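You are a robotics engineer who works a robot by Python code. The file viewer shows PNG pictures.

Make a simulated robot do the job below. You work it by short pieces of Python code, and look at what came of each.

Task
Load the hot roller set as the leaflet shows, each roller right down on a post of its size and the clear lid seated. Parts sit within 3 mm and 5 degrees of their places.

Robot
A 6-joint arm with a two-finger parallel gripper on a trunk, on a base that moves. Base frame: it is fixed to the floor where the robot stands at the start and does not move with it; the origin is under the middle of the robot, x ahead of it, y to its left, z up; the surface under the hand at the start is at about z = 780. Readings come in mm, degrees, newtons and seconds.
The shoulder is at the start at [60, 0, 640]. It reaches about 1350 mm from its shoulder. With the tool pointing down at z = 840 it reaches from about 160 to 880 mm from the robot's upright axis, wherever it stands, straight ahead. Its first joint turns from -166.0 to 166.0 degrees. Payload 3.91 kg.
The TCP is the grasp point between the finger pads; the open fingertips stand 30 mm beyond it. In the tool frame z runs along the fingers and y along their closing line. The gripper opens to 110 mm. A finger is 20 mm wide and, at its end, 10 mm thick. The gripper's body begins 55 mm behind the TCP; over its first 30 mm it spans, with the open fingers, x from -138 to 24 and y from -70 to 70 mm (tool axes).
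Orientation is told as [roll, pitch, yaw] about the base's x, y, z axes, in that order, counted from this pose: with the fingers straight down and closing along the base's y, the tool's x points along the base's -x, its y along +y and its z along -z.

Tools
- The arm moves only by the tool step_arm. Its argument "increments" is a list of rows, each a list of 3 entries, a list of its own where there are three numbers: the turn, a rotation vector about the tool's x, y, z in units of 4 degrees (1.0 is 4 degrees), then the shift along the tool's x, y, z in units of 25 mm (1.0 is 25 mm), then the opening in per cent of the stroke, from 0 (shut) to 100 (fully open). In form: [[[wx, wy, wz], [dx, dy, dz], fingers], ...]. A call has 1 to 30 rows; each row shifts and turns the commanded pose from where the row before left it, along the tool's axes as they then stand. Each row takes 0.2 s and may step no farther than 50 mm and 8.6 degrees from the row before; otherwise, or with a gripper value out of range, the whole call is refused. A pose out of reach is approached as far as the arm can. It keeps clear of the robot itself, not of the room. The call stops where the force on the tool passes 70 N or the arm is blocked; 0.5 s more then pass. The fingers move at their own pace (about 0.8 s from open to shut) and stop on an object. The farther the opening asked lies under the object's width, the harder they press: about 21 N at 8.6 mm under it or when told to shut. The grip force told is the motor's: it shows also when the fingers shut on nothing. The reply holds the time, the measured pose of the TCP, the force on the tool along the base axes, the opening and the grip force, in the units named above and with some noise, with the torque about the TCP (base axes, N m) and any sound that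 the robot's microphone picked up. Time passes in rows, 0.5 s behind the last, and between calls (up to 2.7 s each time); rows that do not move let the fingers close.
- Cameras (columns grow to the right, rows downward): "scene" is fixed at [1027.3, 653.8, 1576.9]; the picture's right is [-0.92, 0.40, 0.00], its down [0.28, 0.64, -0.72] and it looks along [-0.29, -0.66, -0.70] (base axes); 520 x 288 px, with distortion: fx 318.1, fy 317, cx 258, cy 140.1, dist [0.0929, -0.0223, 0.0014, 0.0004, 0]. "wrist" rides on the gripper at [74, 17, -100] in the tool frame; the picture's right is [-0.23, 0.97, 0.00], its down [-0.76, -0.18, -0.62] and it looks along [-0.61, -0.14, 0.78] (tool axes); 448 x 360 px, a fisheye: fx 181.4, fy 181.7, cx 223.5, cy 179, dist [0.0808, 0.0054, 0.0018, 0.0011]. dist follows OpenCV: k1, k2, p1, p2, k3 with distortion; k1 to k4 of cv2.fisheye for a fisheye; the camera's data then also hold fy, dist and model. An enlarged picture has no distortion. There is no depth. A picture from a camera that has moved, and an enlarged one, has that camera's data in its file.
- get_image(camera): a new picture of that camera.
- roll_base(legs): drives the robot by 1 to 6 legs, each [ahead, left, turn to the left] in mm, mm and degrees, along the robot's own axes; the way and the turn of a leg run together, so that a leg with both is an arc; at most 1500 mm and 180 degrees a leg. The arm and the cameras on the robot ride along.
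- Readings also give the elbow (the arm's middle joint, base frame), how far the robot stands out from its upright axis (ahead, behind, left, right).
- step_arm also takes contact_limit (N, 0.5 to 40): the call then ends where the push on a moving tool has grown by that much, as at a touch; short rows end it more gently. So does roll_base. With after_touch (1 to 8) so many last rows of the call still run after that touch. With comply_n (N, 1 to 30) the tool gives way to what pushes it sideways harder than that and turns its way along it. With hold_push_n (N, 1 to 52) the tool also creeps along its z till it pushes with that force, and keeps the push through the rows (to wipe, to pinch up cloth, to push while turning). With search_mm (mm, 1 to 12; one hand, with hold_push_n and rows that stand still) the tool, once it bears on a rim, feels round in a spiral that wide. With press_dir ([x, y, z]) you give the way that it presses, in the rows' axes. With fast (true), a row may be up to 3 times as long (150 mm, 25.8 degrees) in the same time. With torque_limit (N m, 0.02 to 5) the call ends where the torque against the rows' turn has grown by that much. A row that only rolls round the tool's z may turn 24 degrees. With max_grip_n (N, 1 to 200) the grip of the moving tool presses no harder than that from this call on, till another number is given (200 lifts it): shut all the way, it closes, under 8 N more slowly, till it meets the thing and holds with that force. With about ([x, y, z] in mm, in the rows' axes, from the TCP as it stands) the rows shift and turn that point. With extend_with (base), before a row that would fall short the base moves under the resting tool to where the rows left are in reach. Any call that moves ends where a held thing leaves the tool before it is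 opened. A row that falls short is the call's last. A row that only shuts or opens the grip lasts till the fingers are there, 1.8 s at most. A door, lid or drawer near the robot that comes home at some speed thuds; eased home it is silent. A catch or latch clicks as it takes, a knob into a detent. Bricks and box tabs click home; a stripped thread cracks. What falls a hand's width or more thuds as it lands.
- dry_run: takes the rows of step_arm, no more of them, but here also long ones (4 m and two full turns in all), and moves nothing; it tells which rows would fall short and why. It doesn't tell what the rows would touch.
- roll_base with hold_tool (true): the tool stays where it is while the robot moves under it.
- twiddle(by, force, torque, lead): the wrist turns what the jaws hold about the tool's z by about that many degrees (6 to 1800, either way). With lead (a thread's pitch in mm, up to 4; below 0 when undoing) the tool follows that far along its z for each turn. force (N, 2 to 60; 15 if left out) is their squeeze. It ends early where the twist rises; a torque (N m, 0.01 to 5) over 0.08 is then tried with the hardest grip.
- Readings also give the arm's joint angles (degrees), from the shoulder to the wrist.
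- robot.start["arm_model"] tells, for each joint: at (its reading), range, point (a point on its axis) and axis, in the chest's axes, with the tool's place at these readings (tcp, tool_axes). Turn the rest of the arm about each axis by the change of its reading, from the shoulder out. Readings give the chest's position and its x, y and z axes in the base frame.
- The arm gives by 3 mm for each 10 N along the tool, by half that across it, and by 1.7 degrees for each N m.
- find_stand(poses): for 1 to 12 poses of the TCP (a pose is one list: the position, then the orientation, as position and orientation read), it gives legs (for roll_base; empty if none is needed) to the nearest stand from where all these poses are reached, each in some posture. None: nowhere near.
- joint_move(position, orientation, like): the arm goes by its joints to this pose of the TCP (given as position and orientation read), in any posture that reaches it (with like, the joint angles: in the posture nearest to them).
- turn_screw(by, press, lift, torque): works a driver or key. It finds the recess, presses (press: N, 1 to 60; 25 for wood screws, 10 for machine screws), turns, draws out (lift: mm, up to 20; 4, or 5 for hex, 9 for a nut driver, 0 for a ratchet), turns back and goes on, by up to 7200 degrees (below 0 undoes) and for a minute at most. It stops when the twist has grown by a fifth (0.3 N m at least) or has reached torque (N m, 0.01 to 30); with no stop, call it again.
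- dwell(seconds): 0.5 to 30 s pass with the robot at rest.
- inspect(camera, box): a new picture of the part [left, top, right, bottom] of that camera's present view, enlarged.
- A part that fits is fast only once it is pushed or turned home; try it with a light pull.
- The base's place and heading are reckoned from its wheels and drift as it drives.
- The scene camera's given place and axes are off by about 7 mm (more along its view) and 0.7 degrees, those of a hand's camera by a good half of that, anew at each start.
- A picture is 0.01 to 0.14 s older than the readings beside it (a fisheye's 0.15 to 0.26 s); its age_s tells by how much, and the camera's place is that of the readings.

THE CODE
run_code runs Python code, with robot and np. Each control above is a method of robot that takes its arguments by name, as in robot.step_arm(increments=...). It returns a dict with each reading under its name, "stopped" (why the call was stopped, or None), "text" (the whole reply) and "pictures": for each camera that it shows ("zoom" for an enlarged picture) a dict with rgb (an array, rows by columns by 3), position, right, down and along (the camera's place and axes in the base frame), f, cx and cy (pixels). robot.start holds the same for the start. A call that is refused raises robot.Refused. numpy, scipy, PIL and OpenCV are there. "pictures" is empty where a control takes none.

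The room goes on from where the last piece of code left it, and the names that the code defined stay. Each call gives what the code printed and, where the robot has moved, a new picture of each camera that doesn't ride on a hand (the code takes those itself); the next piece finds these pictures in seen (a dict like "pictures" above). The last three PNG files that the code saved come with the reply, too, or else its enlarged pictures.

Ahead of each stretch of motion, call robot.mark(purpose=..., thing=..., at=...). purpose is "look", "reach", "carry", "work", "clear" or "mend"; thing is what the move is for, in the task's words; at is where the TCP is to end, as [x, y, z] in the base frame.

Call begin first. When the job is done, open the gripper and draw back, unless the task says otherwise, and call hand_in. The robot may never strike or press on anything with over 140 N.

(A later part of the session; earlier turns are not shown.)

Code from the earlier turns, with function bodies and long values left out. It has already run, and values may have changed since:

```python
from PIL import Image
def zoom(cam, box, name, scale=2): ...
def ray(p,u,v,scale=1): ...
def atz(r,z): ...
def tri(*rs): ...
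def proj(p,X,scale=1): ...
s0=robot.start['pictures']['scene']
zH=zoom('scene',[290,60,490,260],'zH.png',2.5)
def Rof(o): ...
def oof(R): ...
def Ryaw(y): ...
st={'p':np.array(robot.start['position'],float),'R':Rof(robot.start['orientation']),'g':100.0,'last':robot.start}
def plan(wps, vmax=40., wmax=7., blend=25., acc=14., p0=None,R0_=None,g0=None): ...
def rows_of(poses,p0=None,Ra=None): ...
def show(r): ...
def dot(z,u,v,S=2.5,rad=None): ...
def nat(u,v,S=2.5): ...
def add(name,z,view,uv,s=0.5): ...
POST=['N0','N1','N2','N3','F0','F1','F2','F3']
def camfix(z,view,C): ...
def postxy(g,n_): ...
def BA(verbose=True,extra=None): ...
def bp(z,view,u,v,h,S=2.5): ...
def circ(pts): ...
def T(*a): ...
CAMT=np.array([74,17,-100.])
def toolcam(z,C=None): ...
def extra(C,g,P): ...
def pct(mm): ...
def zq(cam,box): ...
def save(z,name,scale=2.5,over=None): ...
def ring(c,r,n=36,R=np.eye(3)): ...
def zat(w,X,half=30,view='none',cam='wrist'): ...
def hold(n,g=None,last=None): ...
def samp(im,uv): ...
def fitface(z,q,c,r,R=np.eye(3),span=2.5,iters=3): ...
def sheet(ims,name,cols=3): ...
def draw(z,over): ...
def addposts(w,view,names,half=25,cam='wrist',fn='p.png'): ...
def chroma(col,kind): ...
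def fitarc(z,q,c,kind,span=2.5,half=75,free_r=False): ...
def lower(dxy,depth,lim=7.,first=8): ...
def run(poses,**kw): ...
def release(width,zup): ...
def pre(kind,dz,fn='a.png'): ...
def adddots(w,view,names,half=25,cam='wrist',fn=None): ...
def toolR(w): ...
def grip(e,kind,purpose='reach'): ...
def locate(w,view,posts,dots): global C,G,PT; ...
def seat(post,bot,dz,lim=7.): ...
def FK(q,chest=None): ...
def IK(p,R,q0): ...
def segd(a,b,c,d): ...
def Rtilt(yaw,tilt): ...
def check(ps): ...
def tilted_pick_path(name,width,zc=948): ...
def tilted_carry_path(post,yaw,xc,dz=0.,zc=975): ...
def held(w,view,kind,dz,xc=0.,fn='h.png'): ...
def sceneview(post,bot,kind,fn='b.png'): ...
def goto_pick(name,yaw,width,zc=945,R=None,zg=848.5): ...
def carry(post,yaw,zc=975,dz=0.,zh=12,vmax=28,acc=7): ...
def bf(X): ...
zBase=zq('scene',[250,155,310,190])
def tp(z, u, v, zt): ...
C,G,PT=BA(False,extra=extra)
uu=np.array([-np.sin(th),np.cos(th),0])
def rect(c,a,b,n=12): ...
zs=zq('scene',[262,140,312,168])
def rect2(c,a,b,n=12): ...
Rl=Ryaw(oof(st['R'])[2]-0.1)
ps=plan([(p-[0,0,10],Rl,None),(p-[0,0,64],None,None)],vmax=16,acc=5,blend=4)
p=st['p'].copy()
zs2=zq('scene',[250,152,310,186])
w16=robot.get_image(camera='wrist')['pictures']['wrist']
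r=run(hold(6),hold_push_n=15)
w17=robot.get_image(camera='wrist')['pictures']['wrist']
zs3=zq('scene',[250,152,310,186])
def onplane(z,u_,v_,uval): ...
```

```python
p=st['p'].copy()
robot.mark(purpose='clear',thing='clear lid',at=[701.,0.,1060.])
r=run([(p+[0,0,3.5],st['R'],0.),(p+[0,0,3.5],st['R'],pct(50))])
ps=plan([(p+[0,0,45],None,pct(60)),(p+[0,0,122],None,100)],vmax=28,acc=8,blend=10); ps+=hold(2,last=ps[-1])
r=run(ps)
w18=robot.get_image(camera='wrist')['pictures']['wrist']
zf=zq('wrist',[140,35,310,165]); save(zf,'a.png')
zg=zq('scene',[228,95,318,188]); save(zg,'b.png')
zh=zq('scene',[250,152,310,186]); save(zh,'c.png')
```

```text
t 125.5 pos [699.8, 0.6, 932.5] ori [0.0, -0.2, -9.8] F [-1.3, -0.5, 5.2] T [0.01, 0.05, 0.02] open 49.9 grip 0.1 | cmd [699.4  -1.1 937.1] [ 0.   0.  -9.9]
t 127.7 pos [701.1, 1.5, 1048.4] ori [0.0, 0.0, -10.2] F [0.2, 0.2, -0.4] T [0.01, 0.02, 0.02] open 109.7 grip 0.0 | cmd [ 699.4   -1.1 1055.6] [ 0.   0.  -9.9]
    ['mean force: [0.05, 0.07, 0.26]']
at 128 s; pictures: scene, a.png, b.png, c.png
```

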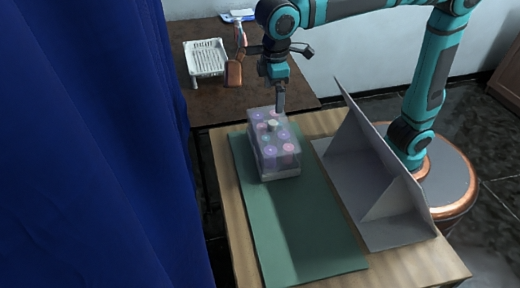

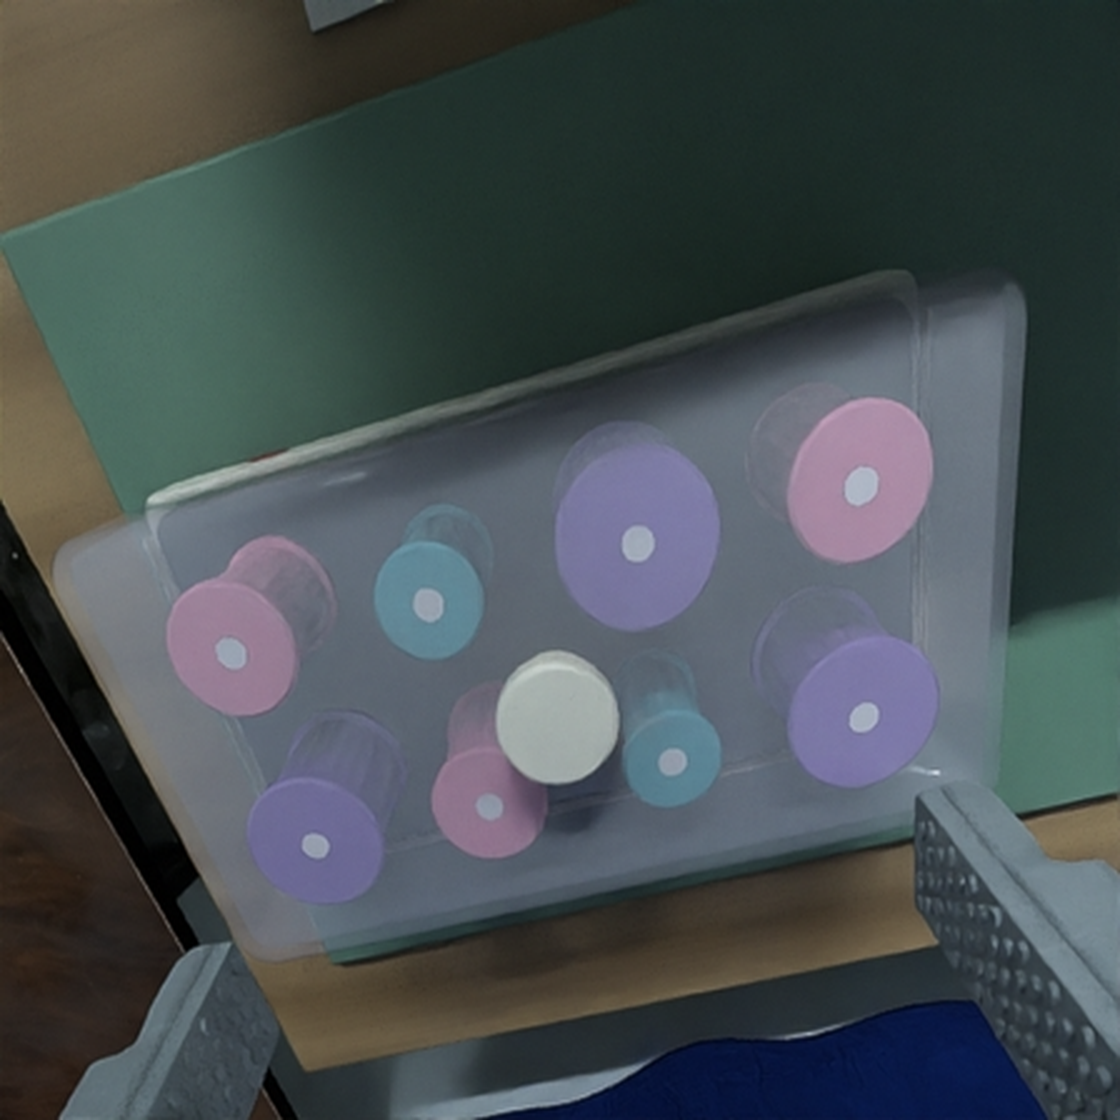

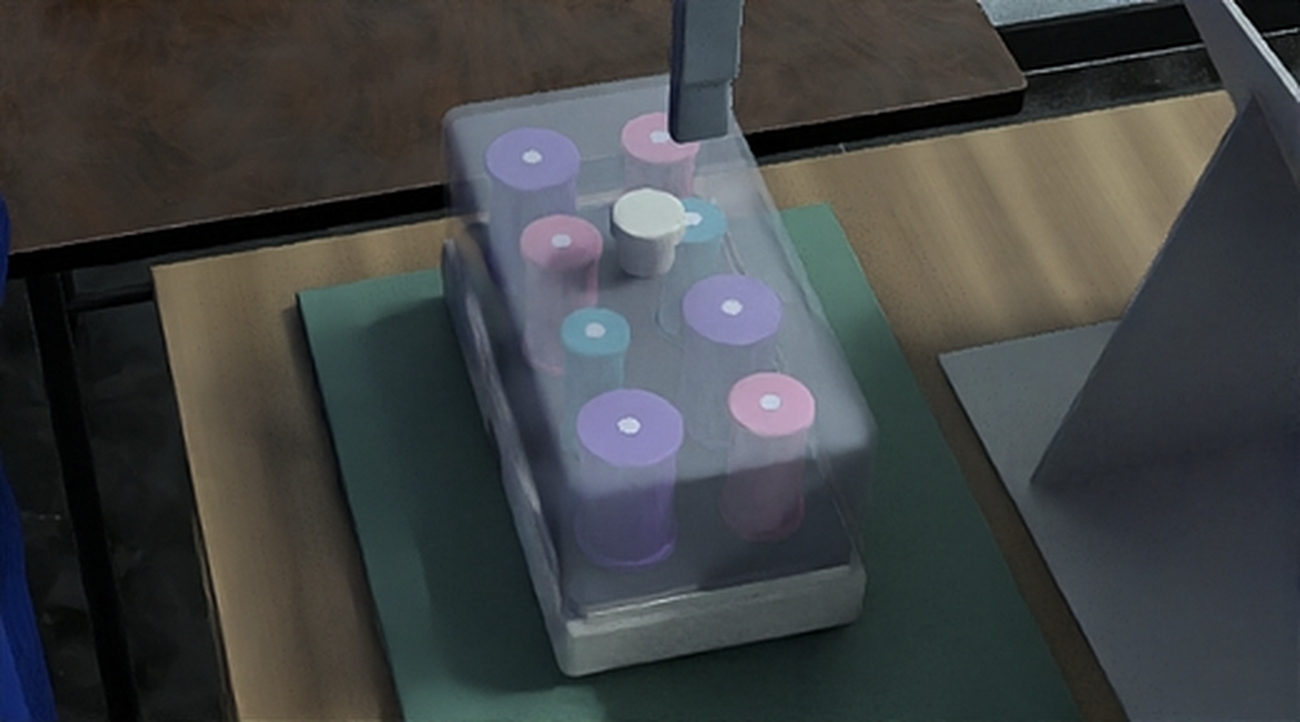

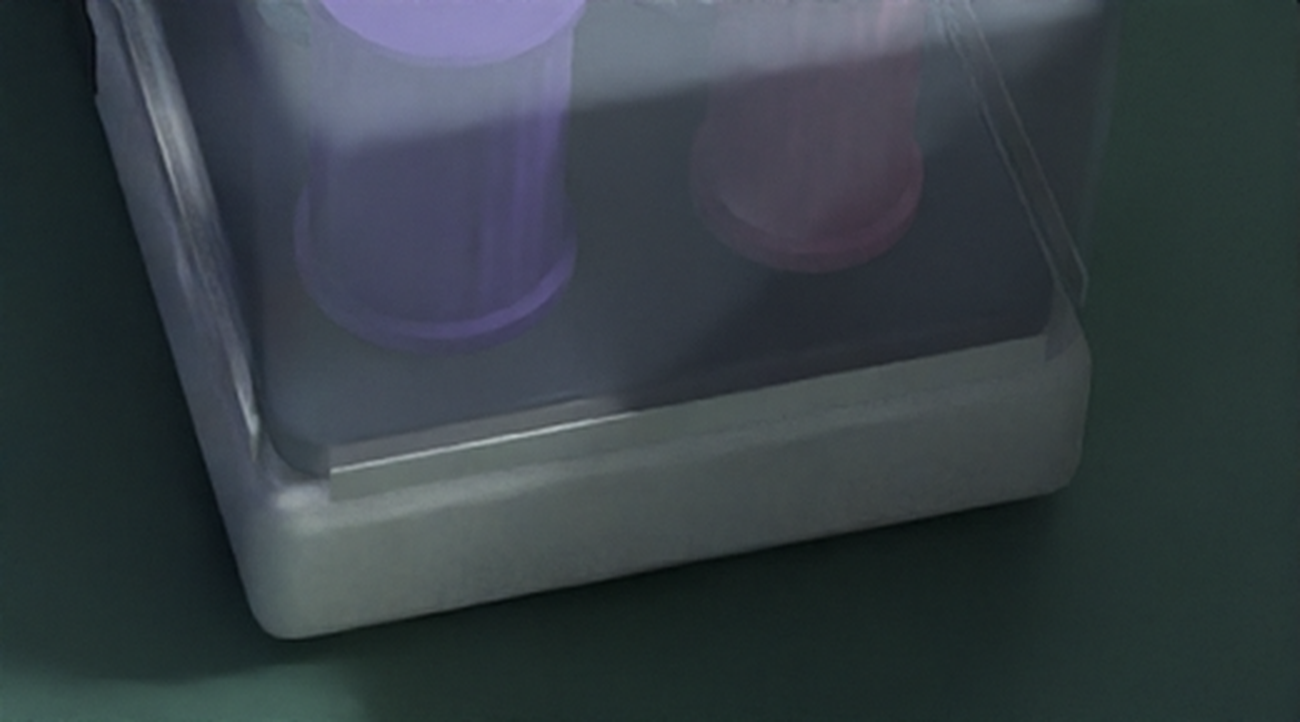

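```python
S_=['s'+n_ for n_ in POST]
adddots(w18,18,S_,half=20); adddots(s0,'s',['sF0','sF1','sF2','sF3','sN2','sN3'],half=22,cam='scene')
C,G,PT=BA(False,extra=extra)
with np.printoptions(precision=2):
    for n_ in POST: print(n_,PT['s'+n_]-PT[n_])
    kc=np.array([G[0],G[1],926.3]); z=zat(w18,kc,20,18); q=camfix(z,18,C); c,r_,ok=fitface(z,q,kc,14.3,span=2); print('knob vs base centre',bf(c),r_,ok)
    print('lid rim',onplane(zh,331,500,115.7),onplane(zh,1046,363,115.7))
zH2=zq('scene',[290,60,490,260]); Image.fromarray(np.vstack([zH['rgb'],zH2['rgb']])).resize((1040,1156)).save('a.png')
```

```text
sN0 [1.06 2.32 0.  ] 3.95 1.0
sN1 [1.08 2.11 0.  ] 3.96 1.0
sN2 [1.21 1.95 0.  ] 3.98 1.0
sN3 [1.18 1.82 0.  ] 3.95 1.0
sF0 [0.89 2.69 0.  ] 3.97 1.0
sF1 [1.35 2.51 0.  ] 3.95 1.0
sF2 [0.85 2.32 0.  ] 3.96 1.0
sF3 [0.96 1.83 0.  ] 3.97 1.0
sF0 [-0.57  0.23  0.  ] 3.95 0.79
sF1 [0.32 0.36 0.  ] 3.81 0.65
sF2 [-0.37  0.32  0.  ] 3.88 0.79
sF3 [0.08 0.03 0.  ] 3.96 0.79
sN2 [-0.17 -0.02  0.  ] 3.92 0.77
sN3 [ 0.13 -0.02  0.  ] 3.99 0.85
N0 [-0.42  0.2  11.93]
N1 [ 0.64  0.02 11.98]
N2 [-0.32  0.53 12.06]
N3 [ 0.22  0.24 11.89]
F0 [-0.28  0.71 12.44]
F1 [ 0.36  0.46 11.97]
F2 [-0.24  0.4  12.06]
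F3 [-0.2  -0.59 11.89]
knob vs base centre [ 0.4 -0.9] 14.636013099765215 0.8333333333333334
lid rim (array([115.7,  52.2]), np.float64(823.5)) (array([115.7, -53.9]), np.float64(823.8))
at 128 s; pictures: a.png
```

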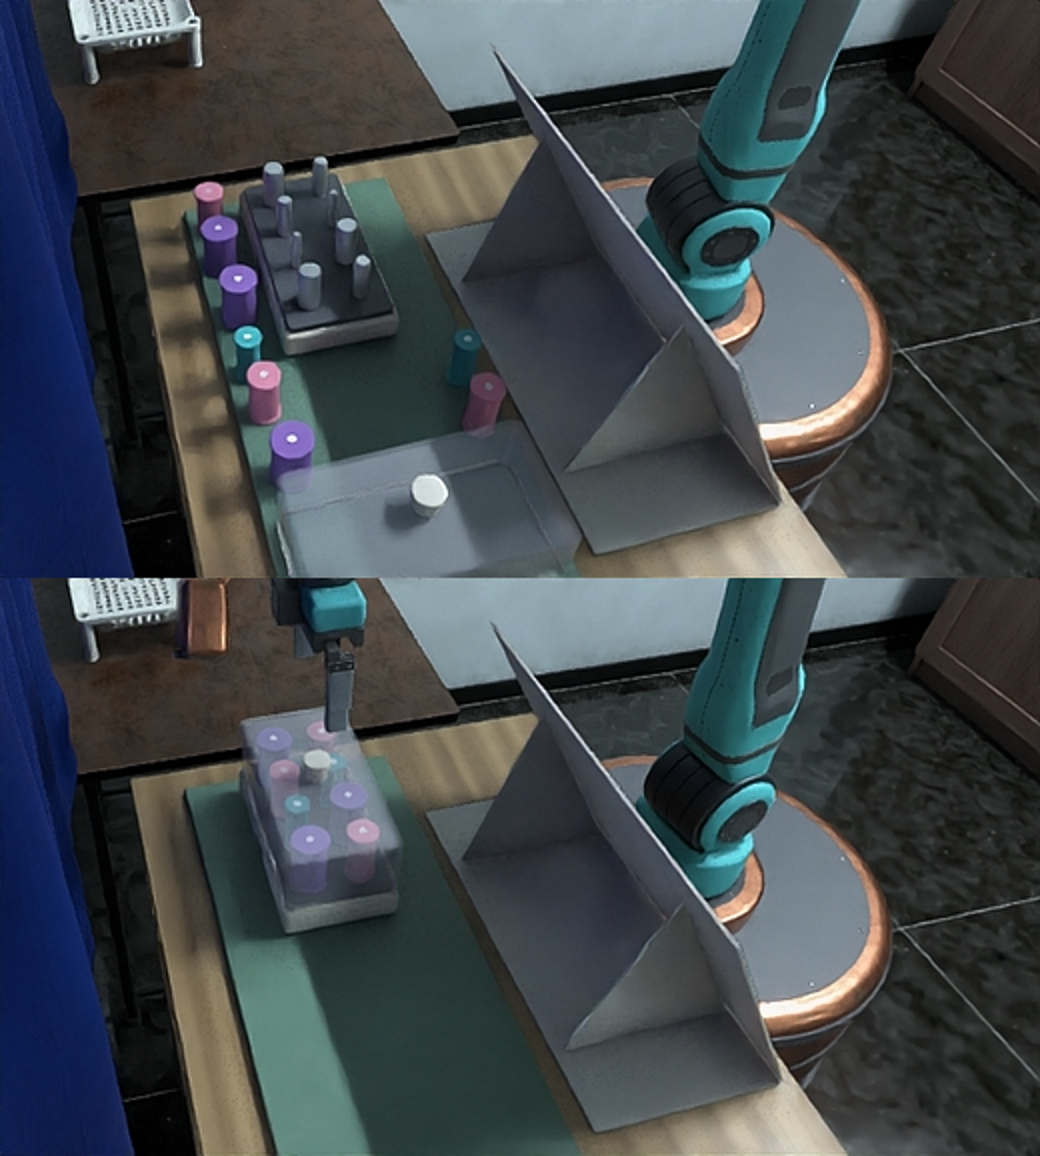

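Request:
hand_in()

```text
Handed in.
```

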